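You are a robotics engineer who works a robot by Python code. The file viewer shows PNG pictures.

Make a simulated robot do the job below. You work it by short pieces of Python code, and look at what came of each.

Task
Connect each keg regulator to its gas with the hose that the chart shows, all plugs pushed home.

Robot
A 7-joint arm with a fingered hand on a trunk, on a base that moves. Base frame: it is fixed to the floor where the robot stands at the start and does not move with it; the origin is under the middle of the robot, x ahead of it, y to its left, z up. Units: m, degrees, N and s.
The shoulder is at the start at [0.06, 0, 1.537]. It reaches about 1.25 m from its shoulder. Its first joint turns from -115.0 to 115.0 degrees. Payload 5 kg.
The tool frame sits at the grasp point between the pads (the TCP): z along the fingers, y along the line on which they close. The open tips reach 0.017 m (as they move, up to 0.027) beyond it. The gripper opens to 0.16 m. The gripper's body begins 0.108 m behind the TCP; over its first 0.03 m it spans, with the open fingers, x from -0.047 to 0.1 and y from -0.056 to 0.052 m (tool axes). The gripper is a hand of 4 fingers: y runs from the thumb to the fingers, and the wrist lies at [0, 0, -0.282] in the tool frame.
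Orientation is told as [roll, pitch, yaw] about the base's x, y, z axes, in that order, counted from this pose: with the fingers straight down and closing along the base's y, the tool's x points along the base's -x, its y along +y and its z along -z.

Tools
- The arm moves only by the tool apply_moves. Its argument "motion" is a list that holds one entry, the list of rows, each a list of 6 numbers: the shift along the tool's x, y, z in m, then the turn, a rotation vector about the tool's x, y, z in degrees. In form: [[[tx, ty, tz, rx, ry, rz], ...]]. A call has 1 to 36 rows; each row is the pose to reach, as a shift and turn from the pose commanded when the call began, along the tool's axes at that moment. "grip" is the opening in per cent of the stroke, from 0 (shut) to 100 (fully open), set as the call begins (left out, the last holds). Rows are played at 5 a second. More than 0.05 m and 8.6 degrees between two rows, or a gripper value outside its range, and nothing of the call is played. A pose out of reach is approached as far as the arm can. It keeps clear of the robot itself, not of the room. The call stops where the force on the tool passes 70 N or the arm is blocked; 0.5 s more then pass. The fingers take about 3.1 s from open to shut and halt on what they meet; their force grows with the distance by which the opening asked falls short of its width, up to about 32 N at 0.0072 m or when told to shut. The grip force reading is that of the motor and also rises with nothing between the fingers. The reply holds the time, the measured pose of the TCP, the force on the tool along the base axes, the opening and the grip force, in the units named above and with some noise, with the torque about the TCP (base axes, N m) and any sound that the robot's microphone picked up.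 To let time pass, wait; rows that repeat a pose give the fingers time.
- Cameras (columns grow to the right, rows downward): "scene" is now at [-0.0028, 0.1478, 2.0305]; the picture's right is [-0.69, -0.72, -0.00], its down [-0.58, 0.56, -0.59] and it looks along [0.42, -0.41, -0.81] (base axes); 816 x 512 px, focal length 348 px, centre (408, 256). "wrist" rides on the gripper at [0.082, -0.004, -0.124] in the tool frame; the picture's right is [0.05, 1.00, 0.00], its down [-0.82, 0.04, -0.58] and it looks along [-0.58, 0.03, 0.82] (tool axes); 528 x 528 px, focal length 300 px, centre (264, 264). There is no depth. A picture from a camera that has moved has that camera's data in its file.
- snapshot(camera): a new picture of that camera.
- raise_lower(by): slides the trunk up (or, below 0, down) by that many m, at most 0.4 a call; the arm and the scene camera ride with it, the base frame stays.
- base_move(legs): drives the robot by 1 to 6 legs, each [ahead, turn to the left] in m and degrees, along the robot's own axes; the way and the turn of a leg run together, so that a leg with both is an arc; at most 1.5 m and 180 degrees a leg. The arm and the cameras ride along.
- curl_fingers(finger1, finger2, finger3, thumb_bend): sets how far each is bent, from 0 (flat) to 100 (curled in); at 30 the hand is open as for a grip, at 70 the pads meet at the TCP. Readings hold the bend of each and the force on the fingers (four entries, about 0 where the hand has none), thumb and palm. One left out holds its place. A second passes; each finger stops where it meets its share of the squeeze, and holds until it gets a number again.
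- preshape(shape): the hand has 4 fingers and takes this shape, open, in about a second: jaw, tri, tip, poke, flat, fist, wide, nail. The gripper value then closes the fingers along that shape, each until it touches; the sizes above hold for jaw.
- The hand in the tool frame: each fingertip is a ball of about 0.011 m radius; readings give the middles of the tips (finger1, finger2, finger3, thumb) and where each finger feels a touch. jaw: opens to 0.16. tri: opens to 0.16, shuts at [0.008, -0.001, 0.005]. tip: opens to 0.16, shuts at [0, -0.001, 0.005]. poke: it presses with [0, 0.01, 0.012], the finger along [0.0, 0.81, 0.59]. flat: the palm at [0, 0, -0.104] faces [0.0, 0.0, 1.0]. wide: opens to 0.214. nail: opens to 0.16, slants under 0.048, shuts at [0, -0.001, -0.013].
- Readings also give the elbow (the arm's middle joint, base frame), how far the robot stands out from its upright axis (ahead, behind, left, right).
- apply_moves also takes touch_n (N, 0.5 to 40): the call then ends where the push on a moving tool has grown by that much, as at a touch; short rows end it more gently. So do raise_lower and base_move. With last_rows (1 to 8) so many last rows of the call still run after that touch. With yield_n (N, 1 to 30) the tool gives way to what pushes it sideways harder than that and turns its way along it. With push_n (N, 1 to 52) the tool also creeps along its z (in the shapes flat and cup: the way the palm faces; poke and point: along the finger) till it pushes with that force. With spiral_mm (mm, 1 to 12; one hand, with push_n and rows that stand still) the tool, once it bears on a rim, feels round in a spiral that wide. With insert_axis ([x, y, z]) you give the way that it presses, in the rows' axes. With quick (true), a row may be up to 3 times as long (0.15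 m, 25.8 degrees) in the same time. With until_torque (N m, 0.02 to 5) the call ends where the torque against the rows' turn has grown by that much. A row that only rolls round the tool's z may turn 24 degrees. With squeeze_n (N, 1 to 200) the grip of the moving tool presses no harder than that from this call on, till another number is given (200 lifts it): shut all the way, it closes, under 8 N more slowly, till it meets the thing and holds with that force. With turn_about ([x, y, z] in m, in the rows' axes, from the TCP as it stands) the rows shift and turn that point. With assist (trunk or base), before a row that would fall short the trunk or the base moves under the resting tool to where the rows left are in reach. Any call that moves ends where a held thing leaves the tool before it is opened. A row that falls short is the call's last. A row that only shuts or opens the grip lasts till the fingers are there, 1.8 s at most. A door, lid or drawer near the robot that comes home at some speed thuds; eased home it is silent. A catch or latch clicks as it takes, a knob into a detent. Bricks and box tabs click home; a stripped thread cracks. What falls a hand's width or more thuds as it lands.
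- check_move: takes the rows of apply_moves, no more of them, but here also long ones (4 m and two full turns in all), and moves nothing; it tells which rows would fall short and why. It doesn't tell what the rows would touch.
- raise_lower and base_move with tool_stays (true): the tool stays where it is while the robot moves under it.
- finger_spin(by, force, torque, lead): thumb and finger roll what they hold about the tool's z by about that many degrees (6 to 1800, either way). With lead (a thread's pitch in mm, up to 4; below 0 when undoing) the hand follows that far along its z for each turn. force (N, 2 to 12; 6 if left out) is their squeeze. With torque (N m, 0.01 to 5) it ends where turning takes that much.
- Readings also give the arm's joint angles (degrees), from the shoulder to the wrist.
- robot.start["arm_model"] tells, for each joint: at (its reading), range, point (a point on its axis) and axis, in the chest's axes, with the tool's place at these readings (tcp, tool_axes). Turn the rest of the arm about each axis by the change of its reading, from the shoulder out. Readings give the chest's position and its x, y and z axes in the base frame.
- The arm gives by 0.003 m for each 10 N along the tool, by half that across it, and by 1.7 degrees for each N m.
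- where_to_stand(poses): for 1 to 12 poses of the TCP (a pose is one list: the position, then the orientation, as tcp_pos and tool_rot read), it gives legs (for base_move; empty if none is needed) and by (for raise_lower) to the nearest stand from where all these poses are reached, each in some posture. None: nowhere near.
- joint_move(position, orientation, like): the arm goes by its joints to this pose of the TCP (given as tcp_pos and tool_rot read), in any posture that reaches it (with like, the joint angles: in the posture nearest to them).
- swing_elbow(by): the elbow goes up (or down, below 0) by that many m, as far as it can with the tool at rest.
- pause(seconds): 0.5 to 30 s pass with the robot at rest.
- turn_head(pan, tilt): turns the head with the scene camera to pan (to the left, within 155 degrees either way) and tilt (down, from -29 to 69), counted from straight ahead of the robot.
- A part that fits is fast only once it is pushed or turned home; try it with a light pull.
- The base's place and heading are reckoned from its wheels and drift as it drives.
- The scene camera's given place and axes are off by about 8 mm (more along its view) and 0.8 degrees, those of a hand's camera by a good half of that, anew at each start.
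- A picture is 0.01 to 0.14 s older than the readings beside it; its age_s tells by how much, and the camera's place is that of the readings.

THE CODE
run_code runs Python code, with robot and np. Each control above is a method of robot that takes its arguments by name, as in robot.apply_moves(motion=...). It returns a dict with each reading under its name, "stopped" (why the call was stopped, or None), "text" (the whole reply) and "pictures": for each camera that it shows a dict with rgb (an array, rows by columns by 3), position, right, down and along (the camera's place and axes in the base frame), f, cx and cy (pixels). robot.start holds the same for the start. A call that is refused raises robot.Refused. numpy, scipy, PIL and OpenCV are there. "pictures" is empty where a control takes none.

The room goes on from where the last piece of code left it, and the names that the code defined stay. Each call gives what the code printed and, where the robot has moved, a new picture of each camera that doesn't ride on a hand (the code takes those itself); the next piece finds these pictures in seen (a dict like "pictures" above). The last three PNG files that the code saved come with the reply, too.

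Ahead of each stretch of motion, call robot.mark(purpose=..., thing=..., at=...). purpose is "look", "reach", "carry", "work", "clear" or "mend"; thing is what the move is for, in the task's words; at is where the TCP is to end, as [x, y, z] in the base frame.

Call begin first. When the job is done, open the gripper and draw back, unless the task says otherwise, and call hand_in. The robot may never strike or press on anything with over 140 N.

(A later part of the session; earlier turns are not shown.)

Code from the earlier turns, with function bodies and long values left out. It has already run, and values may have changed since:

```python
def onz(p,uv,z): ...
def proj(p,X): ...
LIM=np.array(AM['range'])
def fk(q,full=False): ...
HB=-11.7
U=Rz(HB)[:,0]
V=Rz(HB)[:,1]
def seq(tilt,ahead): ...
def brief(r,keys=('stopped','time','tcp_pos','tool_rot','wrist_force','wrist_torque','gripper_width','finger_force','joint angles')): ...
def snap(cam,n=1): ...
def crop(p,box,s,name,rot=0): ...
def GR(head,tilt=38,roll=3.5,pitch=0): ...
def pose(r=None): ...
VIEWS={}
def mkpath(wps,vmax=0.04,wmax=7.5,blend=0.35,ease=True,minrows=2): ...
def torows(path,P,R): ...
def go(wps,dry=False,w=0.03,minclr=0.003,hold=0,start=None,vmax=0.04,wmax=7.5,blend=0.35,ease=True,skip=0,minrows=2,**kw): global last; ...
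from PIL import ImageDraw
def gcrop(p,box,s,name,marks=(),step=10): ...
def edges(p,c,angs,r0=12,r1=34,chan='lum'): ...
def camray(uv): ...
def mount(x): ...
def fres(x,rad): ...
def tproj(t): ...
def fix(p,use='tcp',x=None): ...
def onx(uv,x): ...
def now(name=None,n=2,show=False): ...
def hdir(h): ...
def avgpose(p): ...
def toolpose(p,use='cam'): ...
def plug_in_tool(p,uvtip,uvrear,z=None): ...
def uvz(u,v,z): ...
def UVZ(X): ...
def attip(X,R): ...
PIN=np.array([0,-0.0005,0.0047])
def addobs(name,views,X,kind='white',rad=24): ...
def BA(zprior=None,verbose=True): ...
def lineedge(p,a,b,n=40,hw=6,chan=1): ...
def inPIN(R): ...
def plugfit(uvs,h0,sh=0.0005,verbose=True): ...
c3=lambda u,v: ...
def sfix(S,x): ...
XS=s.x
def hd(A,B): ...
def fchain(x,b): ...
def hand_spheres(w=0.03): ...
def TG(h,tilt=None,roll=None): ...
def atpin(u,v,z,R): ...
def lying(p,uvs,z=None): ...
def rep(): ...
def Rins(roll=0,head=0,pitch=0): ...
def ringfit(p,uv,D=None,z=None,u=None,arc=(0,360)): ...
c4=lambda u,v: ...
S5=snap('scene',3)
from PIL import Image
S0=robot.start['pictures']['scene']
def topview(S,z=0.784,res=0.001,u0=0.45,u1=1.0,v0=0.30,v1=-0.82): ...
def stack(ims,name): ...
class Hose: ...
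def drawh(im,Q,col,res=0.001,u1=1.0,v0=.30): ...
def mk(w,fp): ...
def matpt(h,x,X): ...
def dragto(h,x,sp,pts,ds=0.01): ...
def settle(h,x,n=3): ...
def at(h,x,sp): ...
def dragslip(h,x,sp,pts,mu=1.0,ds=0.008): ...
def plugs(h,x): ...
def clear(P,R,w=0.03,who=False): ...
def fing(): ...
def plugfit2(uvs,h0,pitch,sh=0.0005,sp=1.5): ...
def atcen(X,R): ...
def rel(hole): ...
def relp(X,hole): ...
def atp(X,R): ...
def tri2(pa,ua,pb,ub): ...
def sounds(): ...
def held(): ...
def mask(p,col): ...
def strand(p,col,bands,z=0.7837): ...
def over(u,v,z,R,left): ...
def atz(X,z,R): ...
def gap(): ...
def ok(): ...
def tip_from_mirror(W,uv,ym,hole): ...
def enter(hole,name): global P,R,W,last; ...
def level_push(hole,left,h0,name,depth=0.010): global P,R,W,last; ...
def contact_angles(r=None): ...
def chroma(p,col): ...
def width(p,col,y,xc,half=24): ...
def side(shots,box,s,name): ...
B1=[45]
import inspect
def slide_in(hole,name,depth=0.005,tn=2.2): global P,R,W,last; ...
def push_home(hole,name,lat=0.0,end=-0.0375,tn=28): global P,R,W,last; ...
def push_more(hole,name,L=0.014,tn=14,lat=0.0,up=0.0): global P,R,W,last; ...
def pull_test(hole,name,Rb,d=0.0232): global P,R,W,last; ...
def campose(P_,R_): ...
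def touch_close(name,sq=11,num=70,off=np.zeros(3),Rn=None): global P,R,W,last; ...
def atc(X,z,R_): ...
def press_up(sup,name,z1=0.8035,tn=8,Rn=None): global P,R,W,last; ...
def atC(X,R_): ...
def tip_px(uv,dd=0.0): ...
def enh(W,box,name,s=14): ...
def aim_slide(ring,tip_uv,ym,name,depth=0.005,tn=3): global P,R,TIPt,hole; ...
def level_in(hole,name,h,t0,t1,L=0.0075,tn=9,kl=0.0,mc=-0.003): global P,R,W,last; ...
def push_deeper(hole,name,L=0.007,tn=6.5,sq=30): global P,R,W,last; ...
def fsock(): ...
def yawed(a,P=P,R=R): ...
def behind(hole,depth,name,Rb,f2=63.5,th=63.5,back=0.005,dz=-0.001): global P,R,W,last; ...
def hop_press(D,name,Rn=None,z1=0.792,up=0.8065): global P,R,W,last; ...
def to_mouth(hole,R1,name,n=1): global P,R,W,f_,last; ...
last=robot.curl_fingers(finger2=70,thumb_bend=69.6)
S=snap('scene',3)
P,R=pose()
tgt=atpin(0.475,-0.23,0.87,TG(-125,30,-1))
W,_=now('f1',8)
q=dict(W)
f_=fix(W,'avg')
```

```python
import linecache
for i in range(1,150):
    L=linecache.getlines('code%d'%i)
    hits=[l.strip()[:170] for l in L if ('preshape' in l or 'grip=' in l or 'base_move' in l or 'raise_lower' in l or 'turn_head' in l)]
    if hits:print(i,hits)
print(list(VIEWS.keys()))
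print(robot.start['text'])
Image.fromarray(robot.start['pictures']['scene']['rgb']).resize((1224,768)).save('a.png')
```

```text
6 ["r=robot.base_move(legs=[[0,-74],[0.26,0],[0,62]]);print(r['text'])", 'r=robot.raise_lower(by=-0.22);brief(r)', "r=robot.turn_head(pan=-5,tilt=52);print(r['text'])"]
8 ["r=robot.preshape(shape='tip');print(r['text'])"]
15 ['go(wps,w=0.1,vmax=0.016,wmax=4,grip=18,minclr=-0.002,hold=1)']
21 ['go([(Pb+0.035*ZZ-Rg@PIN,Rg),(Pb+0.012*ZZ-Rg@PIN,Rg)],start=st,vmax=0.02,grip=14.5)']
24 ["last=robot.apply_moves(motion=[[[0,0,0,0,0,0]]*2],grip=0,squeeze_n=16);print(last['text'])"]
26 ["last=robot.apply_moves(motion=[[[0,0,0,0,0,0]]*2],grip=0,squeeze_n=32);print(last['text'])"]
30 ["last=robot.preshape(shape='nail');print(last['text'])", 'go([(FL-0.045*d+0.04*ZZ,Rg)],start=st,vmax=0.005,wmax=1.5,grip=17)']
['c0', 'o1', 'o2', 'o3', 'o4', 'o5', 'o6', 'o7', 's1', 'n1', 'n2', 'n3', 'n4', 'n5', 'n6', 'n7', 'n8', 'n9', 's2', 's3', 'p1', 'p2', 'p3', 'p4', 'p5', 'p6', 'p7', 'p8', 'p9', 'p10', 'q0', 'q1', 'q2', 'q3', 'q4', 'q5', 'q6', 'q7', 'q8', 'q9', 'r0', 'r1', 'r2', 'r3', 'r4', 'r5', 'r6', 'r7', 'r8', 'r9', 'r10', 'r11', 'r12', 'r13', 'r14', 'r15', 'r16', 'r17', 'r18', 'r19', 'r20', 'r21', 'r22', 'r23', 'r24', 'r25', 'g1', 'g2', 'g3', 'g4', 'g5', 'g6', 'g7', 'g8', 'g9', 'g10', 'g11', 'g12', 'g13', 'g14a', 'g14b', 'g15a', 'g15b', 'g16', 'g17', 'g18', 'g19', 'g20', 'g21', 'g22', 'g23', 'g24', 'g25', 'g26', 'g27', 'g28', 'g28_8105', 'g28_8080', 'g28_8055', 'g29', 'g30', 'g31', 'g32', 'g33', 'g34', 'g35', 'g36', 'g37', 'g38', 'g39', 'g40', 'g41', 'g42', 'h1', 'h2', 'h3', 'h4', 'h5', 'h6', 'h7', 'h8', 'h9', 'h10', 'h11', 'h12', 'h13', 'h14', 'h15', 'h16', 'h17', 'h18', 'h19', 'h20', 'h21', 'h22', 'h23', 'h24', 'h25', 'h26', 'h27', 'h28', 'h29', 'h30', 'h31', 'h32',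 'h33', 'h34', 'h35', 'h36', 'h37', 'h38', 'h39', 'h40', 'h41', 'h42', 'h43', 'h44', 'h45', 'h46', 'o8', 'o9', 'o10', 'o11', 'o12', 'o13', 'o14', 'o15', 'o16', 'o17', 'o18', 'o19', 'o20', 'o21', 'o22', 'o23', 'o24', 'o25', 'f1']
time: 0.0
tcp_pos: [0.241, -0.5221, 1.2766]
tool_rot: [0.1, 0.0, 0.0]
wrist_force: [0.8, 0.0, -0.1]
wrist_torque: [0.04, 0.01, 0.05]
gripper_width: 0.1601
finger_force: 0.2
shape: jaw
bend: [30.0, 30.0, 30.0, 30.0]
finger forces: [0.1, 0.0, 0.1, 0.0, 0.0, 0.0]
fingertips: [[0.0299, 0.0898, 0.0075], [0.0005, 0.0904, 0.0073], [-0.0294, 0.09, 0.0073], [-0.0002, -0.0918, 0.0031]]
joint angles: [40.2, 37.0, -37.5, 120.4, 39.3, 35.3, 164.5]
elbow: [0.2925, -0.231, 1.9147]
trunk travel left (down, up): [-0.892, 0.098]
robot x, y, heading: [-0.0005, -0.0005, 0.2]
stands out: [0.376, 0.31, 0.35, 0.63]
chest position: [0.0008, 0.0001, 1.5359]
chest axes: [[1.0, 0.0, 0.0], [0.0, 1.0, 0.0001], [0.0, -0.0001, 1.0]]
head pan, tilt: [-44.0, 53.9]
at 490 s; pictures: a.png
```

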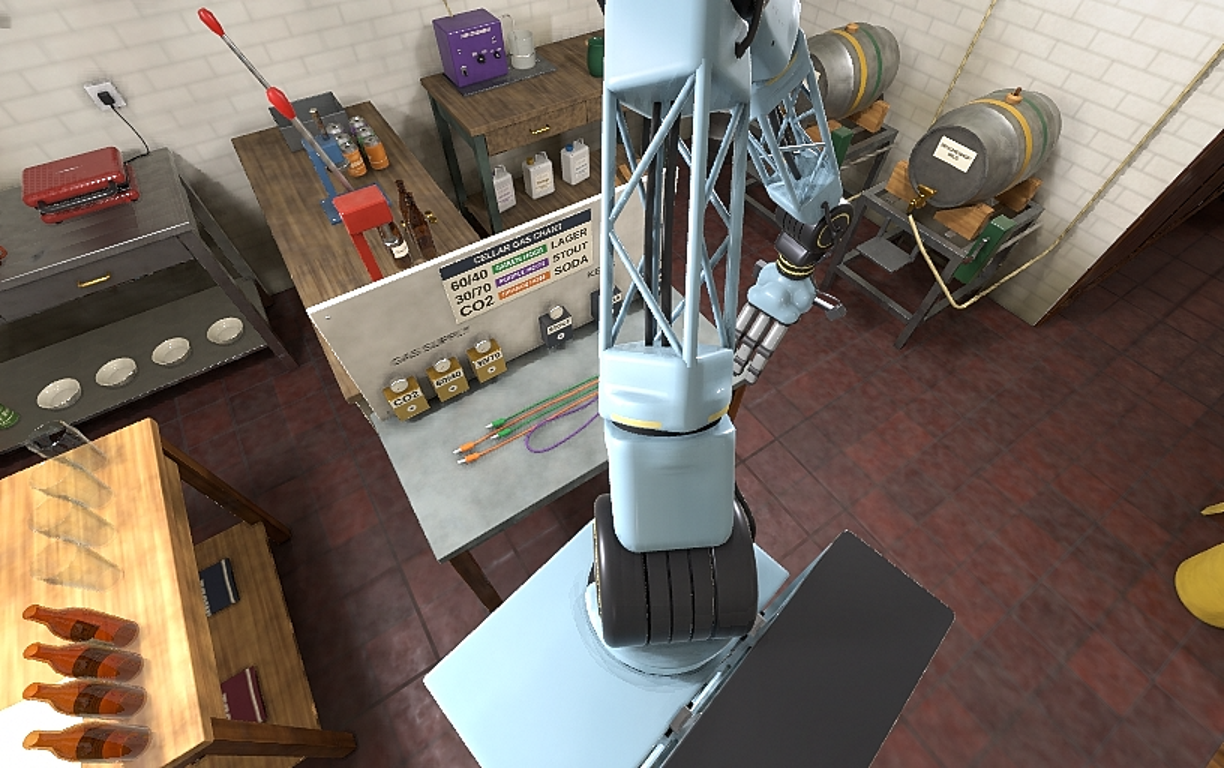

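```python
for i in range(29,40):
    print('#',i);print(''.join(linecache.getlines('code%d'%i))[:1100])
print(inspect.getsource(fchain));print(B1)
ims=[Image.fromarray(VIEWS[k]['rgb']) for k in ('n1','n2','n3','n4','n5','n6')]
M=Image.new('RGB',(528*3,528*2))
for i,im in enumerate(ims):M.paste(im,(528*(i%3),528*(i//3)))
M.save('a.png')
for k in ('n1','n2','n3','n4','n5','n6'):print(k,VIEWS[k].get('tips'))
```

```text
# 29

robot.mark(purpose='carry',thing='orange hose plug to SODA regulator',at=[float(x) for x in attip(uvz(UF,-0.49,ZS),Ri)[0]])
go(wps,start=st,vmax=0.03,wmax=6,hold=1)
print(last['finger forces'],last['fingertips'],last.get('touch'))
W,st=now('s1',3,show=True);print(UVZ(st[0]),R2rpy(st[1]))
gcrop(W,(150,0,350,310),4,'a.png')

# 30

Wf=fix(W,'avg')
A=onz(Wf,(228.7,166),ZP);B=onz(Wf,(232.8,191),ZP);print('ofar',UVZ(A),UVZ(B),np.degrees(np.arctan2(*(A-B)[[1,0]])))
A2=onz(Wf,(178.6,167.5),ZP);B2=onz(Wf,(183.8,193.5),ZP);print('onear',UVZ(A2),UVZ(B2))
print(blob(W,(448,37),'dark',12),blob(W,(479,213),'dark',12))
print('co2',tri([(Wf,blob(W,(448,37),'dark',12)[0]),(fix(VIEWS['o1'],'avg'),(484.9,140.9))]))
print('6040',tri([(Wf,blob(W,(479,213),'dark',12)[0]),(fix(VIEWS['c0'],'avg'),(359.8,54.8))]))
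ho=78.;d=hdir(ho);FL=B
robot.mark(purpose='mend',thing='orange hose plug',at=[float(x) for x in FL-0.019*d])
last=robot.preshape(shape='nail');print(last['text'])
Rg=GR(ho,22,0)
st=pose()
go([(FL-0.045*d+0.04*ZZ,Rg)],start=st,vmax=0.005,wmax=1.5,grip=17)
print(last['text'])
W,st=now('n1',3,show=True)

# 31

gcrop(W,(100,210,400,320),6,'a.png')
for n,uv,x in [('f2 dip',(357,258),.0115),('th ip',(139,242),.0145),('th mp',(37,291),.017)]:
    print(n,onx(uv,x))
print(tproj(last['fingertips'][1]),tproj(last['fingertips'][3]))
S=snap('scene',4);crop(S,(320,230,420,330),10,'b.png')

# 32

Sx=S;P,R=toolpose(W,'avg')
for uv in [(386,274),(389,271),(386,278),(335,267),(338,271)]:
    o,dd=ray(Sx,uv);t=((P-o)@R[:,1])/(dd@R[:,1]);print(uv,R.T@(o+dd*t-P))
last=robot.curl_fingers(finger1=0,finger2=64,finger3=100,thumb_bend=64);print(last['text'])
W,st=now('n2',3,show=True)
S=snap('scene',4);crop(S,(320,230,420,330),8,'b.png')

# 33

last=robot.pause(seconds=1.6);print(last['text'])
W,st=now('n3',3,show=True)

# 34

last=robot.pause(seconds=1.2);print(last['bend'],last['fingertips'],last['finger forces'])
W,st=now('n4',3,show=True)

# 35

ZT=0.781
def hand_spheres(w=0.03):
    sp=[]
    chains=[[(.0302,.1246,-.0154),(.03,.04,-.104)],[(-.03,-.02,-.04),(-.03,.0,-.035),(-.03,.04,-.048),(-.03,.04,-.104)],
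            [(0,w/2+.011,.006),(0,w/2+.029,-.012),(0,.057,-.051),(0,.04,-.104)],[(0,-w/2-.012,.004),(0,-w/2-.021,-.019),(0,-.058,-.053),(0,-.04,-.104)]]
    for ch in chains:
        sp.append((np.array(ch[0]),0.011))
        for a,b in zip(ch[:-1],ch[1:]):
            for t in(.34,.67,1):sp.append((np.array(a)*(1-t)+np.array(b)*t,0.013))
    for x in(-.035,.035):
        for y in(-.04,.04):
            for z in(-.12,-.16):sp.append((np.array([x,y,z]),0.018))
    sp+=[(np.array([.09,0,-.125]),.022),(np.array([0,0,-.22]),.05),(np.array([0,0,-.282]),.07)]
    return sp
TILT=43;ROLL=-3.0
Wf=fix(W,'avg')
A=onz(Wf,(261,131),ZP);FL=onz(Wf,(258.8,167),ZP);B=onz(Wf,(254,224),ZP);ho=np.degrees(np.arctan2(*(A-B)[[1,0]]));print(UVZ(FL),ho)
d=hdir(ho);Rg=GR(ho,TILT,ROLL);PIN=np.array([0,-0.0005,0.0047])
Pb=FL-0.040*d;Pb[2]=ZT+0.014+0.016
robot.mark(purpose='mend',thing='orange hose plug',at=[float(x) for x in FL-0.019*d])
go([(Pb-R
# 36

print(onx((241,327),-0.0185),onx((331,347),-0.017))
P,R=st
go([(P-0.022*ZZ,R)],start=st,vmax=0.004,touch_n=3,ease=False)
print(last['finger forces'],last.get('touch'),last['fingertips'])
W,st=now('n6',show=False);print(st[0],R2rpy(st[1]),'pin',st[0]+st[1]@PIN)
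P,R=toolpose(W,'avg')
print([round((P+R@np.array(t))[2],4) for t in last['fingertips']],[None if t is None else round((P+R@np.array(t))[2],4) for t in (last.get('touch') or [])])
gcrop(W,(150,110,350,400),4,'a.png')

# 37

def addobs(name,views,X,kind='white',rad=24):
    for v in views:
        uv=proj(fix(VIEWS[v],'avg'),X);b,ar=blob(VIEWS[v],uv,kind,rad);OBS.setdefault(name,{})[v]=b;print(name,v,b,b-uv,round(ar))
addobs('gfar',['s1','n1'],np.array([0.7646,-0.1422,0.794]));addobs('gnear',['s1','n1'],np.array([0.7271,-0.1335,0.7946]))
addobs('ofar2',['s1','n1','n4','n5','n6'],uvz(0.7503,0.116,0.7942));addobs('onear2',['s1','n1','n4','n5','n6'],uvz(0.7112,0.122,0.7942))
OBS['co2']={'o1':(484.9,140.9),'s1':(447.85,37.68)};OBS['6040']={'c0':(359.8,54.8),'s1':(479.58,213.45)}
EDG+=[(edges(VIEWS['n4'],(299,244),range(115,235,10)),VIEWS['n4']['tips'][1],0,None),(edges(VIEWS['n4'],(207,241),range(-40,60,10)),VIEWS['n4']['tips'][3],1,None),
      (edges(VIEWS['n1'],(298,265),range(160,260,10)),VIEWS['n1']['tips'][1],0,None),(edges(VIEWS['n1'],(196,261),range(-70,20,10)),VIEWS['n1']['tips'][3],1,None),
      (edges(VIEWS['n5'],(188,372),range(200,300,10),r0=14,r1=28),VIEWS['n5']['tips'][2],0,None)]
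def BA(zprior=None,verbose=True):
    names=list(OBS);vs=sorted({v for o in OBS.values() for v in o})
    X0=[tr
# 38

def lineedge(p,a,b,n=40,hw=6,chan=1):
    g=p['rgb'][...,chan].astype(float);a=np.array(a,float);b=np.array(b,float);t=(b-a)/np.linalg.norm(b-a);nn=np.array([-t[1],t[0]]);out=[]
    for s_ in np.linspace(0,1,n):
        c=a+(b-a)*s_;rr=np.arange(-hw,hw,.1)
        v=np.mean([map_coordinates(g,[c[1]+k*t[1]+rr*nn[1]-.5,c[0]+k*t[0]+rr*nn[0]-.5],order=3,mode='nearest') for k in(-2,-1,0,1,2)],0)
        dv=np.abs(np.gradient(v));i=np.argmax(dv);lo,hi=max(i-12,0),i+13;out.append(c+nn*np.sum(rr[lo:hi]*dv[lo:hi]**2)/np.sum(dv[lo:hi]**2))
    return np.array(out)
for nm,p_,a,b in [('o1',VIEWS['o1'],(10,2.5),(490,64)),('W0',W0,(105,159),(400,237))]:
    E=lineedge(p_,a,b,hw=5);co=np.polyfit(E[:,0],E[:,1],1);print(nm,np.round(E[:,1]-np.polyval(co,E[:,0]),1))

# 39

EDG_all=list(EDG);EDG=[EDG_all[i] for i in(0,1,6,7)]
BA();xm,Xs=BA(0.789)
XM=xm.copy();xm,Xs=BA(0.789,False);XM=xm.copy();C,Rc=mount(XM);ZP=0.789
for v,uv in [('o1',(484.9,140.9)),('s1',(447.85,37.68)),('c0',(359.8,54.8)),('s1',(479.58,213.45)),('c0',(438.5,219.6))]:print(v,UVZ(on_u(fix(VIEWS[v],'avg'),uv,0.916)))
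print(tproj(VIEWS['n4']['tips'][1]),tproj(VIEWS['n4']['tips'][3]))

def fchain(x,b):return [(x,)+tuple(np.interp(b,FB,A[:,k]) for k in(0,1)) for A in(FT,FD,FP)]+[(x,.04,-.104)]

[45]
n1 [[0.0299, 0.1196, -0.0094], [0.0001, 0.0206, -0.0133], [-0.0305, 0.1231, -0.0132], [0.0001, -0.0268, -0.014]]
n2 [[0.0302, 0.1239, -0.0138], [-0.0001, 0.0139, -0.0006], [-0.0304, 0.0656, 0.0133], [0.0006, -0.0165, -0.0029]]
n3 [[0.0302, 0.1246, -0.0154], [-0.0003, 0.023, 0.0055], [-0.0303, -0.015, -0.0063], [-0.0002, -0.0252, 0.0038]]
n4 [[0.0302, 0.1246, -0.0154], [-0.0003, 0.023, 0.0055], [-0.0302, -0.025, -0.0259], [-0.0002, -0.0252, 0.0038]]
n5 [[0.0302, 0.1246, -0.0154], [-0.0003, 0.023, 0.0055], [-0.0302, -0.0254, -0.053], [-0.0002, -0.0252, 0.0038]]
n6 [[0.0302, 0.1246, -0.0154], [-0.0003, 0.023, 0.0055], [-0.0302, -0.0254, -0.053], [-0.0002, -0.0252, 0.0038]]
at 490 s; pictures: a.png
```

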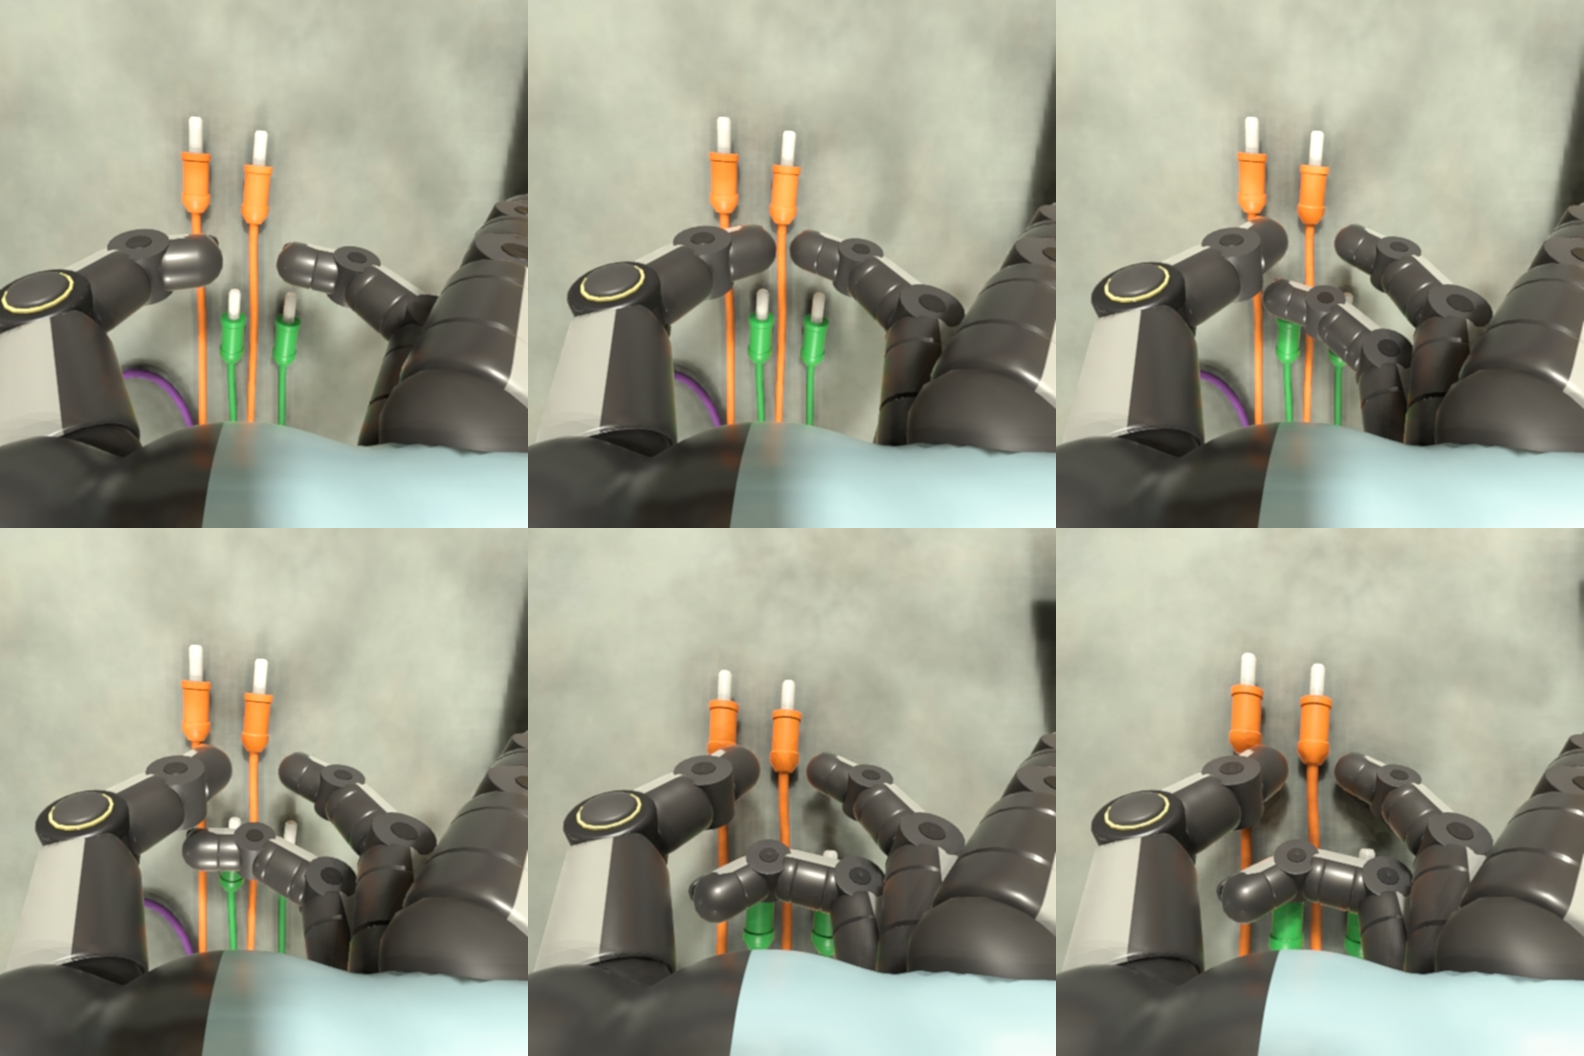

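```python
robot.mark(purpose='look',thing='free floor behind the robot',at=[float(x) for x in pose()[0]])
last=robot.turn_head(pan=155,tilt=52)
S=snap('scene',2);Image.fromarray(S['rgb']).resize((1632,1024)).save('a.png')
print(UVZ(np.array(S['position'])))
im=Image.fromarray(S['rgb']).resize((1632,1024));d=ImageDraw.Draw(im)
for uc,col in ((0.119,(255,255,0)),(-0.5,(0,255,0))):
    pts=[tuple(2*np.array(proj(S,uvz(uc+0.36*np.cos(a),-0.2335+0.36*np.sin(a),0)))) for a in np.linspace(0,2*np.pi,40)]
    d.line(pts,fill=col,width=2)
im.save('a.png')
```

```text
[-0.0133  0.0021  1.8007]
at 493 s; pictures: scene, a.png
```

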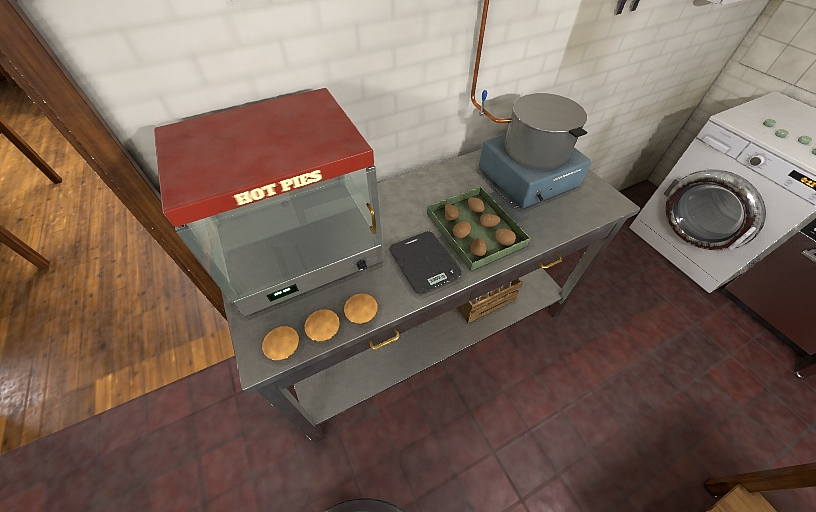

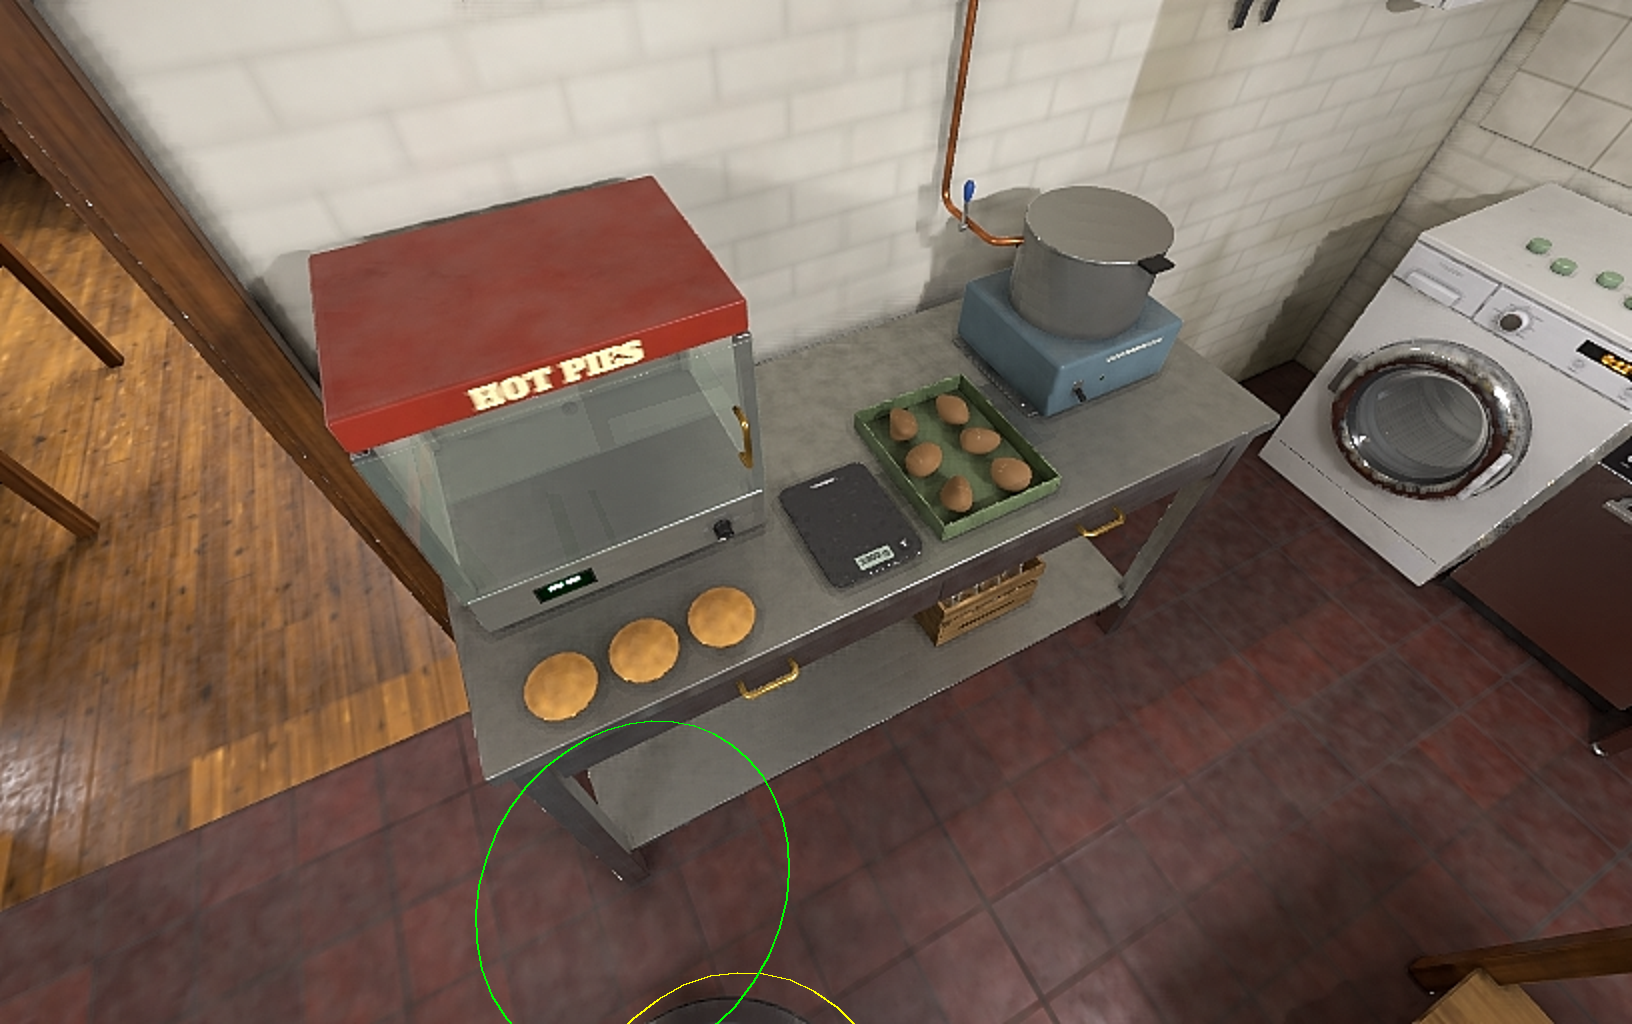

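```python
import inspect, linecache
S=snap('scene',2)
Image.fromarray(S['rgb']).resize((1632,1024),Image.LANCZOS).save('s.png')
print(list(VIEWS.keys())[-15:])
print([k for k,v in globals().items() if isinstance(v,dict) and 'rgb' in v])
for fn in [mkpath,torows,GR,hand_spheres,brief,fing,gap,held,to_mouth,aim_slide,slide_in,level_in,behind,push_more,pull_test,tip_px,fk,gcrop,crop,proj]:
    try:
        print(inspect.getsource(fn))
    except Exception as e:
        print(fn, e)
print(HB,PIN,U,V,LIM)
```

```text
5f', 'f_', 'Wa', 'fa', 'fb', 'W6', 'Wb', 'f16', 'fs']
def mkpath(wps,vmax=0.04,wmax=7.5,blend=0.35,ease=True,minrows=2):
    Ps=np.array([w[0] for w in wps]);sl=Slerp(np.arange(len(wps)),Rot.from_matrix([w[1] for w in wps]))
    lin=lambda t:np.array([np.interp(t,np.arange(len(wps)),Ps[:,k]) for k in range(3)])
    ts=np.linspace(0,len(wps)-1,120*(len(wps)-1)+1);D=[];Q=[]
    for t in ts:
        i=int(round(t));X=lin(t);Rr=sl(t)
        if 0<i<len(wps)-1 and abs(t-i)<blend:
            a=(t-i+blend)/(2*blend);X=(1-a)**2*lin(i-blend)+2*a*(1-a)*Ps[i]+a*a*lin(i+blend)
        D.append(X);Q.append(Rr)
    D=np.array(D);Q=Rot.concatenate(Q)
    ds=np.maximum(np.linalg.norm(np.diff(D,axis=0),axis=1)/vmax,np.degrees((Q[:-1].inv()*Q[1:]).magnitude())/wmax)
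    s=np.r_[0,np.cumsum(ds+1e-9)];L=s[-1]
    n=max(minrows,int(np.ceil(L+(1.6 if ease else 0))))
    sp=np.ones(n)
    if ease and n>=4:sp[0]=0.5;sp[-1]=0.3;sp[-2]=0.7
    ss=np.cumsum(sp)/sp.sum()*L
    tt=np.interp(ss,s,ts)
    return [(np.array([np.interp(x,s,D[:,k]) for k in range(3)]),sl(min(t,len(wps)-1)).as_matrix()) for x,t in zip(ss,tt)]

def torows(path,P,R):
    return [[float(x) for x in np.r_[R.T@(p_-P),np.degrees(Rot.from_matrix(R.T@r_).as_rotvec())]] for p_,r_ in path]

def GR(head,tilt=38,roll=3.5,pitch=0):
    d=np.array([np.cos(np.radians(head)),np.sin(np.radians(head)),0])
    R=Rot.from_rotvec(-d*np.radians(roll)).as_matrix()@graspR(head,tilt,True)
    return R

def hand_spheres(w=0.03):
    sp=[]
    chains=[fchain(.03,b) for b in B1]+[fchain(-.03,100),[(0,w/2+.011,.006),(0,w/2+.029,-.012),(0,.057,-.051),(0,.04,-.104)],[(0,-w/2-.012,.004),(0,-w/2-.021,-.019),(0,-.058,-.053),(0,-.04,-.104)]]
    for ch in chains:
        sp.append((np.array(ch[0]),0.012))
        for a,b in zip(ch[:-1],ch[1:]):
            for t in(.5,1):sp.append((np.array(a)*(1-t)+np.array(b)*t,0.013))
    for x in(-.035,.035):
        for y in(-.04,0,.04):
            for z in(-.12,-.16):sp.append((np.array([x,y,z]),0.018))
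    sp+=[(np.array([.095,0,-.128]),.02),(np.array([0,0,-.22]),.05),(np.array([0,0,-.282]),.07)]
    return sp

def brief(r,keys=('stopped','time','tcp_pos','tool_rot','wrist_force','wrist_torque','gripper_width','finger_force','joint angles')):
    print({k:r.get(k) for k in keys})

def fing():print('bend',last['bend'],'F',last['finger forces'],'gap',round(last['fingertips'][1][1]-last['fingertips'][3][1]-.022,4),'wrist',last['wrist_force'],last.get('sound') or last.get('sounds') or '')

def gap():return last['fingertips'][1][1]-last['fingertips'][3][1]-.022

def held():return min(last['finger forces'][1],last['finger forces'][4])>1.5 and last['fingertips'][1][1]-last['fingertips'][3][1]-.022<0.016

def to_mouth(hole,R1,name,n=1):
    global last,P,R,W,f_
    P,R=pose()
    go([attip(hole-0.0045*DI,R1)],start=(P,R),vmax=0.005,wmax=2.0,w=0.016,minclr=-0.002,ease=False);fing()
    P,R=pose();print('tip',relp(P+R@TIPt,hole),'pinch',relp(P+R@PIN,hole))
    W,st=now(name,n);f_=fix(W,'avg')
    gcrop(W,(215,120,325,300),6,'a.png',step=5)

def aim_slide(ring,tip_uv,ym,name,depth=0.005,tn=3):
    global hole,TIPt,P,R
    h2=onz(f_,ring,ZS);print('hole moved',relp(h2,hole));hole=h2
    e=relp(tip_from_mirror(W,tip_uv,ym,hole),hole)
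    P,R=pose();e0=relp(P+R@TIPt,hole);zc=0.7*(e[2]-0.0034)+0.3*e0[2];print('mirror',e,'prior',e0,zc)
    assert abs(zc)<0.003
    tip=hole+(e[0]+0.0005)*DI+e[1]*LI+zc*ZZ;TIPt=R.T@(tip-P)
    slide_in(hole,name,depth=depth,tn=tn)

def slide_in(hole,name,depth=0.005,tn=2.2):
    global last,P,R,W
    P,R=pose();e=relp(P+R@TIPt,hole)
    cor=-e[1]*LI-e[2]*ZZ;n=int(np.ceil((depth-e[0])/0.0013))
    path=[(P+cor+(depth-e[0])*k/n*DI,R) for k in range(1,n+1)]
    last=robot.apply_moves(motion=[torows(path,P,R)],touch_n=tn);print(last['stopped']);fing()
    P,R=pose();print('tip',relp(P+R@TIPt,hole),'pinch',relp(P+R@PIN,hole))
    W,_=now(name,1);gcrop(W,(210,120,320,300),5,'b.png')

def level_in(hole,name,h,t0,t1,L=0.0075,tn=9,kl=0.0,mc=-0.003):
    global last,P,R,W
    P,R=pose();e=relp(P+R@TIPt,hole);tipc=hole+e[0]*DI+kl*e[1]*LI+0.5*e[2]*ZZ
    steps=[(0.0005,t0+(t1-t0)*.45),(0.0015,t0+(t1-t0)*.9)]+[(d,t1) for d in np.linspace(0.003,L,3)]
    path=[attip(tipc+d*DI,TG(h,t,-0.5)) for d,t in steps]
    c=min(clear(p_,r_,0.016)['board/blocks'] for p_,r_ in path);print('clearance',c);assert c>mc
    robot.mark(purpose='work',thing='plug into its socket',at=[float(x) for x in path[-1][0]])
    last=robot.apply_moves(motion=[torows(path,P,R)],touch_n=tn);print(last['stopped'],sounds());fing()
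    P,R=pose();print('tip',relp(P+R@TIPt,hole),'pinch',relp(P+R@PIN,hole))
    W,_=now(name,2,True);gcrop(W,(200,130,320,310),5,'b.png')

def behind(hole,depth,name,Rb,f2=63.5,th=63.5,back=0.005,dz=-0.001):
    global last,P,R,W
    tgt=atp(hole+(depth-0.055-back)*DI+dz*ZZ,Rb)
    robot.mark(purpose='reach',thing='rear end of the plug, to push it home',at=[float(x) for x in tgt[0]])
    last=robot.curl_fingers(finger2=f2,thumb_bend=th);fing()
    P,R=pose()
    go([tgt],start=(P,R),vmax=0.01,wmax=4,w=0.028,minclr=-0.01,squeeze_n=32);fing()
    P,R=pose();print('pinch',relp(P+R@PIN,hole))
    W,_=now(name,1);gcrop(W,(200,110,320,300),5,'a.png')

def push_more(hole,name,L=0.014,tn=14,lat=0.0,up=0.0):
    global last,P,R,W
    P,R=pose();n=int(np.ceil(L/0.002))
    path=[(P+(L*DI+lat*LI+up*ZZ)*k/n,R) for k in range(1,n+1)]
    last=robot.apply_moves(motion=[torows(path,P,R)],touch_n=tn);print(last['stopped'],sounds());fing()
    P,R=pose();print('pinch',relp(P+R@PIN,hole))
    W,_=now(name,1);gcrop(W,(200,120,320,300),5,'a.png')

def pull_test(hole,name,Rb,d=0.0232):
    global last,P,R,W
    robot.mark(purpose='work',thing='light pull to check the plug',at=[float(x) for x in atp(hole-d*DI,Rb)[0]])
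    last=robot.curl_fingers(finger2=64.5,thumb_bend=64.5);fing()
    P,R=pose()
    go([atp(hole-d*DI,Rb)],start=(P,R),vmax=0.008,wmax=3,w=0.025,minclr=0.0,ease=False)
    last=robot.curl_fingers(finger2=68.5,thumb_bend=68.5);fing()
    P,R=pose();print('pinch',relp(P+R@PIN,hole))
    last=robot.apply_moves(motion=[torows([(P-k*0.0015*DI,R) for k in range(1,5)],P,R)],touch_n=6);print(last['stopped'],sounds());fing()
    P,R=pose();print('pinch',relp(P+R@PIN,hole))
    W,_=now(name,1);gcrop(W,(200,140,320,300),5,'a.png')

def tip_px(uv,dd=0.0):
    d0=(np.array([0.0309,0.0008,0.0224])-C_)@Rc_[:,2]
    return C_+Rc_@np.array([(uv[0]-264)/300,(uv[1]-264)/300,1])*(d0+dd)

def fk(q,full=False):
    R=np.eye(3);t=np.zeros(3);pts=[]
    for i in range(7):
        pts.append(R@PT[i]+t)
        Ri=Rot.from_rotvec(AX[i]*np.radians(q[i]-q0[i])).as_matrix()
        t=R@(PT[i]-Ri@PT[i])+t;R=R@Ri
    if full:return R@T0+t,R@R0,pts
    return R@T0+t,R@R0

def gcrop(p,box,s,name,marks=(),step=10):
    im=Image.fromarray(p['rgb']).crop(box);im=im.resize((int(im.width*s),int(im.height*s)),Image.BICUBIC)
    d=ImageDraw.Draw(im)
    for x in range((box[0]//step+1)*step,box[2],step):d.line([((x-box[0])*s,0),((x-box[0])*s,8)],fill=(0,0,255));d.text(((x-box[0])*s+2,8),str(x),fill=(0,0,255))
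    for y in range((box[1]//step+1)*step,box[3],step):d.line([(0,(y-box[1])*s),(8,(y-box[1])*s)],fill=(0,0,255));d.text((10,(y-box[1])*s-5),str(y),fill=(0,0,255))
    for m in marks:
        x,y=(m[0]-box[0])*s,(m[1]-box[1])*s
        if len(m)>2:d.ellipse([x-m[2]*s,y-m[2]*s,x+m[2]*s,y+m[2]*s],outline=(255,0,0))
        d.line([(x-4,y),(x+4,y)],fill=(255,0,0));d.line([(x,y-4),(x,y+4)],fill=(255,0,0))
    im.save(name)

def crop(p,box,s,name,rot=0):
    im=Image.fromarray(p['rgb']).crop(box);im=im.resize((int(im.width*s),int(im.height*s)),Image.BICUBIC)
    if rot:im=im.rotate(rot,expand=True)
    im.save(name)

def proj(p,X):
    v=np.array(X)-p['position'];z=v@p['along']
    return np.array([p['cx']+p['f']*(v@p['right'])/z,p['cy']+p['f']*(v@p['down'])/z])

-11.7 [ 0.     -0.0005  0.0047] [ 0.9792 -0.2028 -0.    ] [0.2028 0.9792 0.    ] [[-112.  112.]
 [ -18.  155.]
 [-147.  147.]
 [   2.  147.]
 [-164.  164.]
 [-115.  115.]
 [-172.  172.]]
at 493 s; pictures: s.png
```

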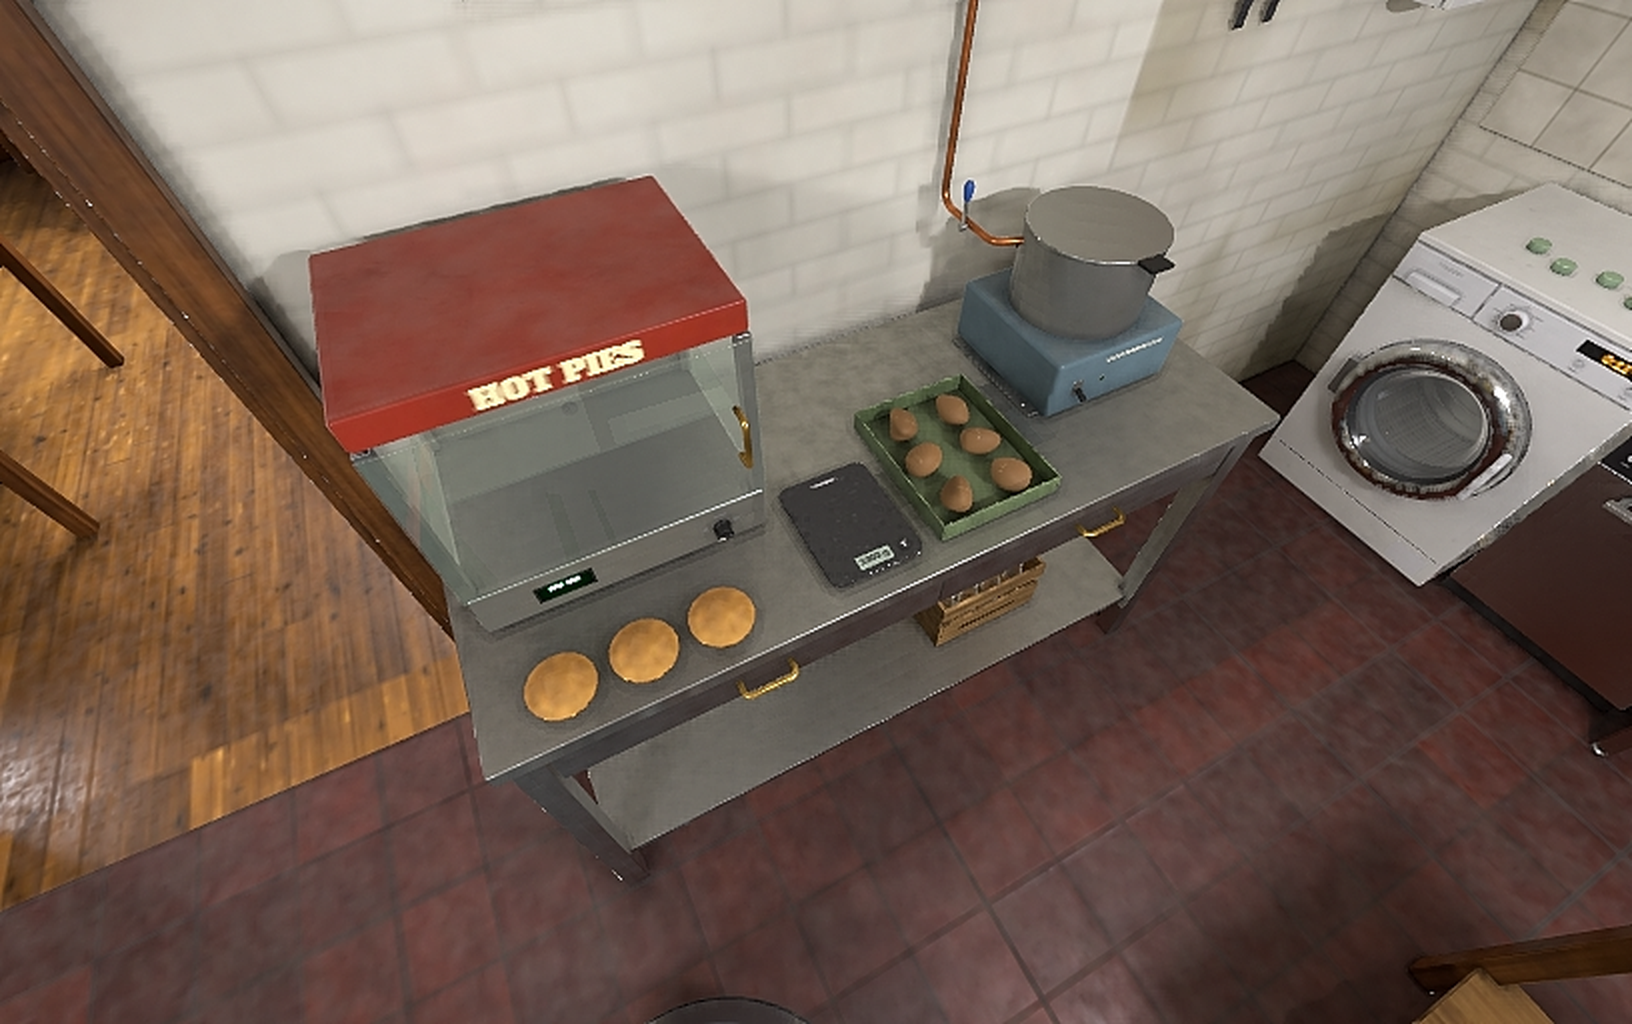

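```python
sc=[(k,v) for k,v in globals().items() if isinstance(v,dict) and 'rgb' in v and v['rgb'].shape[1]==816]
for k,v in sc:print(k,np.round(UVZ(np.array(v['position'])),3),np.round(UVZ(np.array(v['along'])),2))
f=sfix(S,XS)
for nm,uv,z in [('leg1',(635,882),0),('leg2',(1110,632),0),('top1',(486,780),0.9),('top2',(1280,418),0.9),('top1',(486,780),0.85),('top2',(1280,418),0.85),('thresh',(0,908),0),('thresh',(468,712),0),('jamb',(452,640),0),('woodleg',(1412,972),0),('base',(725,997),0.3),('wash',(1420,584),0),('wash',(1260,455),0),('cab',(1598,752),0)]:
    print(nm,z,UVZ(onz(f,(uv[0]/2,uv[1]/2),z)))
print(robot.start['arm_model'])
```

```text
p [-0.033  0.144  2.03 ] [ 0.5  -0.31 -0.81]
S0 [-0.033  0.144  2.03 ] [ 0.5  -0.31 -0.81]
S1 [ 0.142 -0.04   1.803] [ 0.61 -0.06 -0.79]
S [-0.013  0.002  1.801] [-0.56  0.26 -0.79]
S2 [ 0.142 -0.04   1.803] [ 0.61 -0.06 -0.79]
Sx [ 0.141 -0.04   1.813] [ 0.61 -0.06 -0.79]
S3 [ 0.141 -0.041  1.811] [ 0.61 -0.06 -0.79]
S3f [ 0.136 -0.041  1.816] [ 0.61 -0.07 -0.79]
S1f [ 0.134 -0.041  1.819] [ 0.61 -0.06 -0.79]
S4 [ 0.141 -0.041  1.809] [ 0.61 -0.06 -0.79]
S4f [ 0.136 -0.041  1.814] [ 0.61 -0.07 -0.79]
S5 [ 0.141 -0.04   1.812] [ 0.61 -0.06 -0.79]
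S5f [ 0.136 -0.041  1.817] [ 0.61 -0.07 -0.79]
fs [ 0.136 -0.041  1.805] [ 0.61 -0.07 -0.79]
leg1 0 [-0.4713 -0.2399  0.    ]
leg2 0 [-0.4743  1.1855 -0.    ]
top1 0.9 [-0.4374 -0.2526  0.9   ]
top2 0.9 [-0.4397  1.1697  0.9   ]
top1 0.85 [-0.4612 -0.2666  0.85  ]
top2 0.85 [-0.4635  1.2342  0.85  ]
thresh 0 [-1.0752 -1.5496 -0.    ]
thresh 0 [-1.0679 -0.5134  0.    ]
jamb 0 [-1.3089 -0.5162  0.    ]
woodleg 0 [0.4587 1.2093 0.    ]
base 0.3 [-0.1455 -0.1138  0.3   ]
wash 0 [-0.1754  2.1324  0.    ]
wash 0 [-0.7715  2.1211 -0.    ]
cab 0 [0.3635 2.0734 0.    ]
{'at': [40.17, 36.99, -37.51, 120.42, 39.34, 35.33, 164.54], 'range': [[-112.0, 112.0], [-18.0, 155.0], [-147.0, 147.0], [2.0, 147.0], [-164.0, 164.0], [-115.0, 115.0], [-172.0, 172.0]], 'point': [[0.0599, 0.0002, -0.0999], [0.0599, 0.0002, 0.0001], [0.1288, -0.0579, 0.1197], [0.2933, -0.2312, 0.3783], [0.2898, -0.347, 0.2773], [0.2415, -0.5216, 0.0216], [0.2415, -0.5216, -0.0484]], 'axis': [[0.0, -0.0001, -1.0], [0.6451, 0.7641, -0.0001], [0.4597, -0.388, 0.7989], [0.8834, 0.2923, -0.3663], [-0.154, -0.5573, -0.8159], [0.9638, -0.2667, 0.0003], [0.0003, 0.0, -1.0]], 'slides': [False, False, False, False, False, False, False], 'tcp': [0.2416, -0.5216, -0.2601], 'tool_axes': [[-1.0, 0.0, -0.0003], [0.0, 1.0, 0.0], [0.0003, 0.0, -1.0]]}
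at 493 s; pictures: none, as the robot has not moved
```

```python
Image.fromarray(S0['rgb']).resize((1632,1024),Image.LANCZOS).save('a.png')
Image.fromarray(S5['rgb']).resize((1632,1024),Image.LANCZOS).save('b.png')
print([k for k,v in VIEWS.items() if v['rgb'].shape[1]==816]);print(list(VIEWS)[-12:])
ks=[k for k in linecache.cache if k.startswith('code')]
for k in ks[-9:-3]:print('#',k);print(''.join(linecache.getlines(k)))
```

```text
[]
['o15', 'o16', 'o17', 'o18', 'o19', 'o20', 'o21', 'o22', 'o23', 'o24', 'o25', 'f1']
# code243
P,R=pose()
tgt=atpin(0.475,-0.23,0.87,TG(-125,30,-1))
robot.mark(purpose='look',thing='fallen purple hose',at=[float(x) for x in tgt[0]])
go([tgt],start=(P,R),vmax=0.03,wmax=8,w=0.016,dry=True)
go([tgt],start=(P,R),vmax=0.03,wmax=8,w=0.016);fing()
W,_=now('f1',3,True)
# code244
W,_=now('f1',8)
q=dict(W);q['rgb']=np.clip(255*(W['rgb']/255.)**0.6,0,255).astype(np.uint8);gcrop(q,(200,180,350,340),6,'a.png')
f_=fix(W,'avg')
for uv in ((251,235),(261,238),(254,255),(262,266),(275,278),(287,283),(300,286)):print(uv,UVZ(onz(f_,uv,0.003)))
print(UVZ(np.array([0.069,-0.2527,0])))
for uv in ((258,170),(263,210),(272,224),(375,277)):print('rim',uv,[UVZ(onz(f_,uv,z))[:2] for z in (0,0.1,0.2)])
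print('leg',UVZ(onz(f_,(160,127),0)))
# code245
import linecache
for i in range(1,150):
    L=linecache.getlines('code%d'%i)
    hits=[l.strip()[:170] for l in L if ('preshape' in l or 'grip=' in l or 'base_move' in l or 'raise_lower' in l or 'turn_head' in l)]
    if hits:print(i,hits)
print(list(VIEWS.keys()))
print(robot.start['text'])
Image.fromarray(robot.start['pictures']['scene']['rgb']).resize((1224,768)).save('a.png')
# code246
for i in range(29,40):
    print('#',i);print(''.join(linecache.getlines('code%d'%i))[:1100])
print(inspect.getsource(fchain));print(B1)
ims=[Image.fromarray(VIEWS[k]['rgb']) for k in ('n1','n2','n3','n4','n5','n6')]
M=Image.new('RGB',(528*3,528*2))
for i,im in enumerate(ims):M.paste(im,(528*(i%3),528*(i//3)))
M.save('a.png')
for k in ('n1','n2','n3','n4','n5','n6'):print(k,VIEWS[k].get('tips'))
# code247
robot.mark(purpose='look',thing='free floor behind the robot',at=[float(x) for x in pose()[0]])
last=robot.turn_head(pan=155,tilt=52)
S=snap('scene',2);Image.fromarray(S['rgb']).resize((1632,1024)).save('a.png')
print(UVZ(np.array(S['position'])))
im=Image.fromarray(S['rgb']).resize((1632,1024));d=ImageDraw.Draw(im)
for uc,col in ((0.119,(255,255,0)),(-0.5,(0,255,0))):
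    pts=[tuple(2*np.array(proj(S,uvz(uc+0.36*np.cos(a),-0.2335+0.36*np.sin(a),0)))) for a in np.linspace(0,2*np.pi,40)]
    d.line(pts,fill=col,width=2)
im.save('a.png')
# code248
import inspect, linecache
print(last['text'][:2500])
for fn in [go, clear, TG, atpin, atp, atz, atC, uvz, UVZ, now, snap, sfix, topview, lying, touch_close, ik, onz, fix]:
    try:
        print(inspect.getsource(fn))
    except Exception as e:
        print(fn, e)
at 493 s; pictures: a.png, b.png
```

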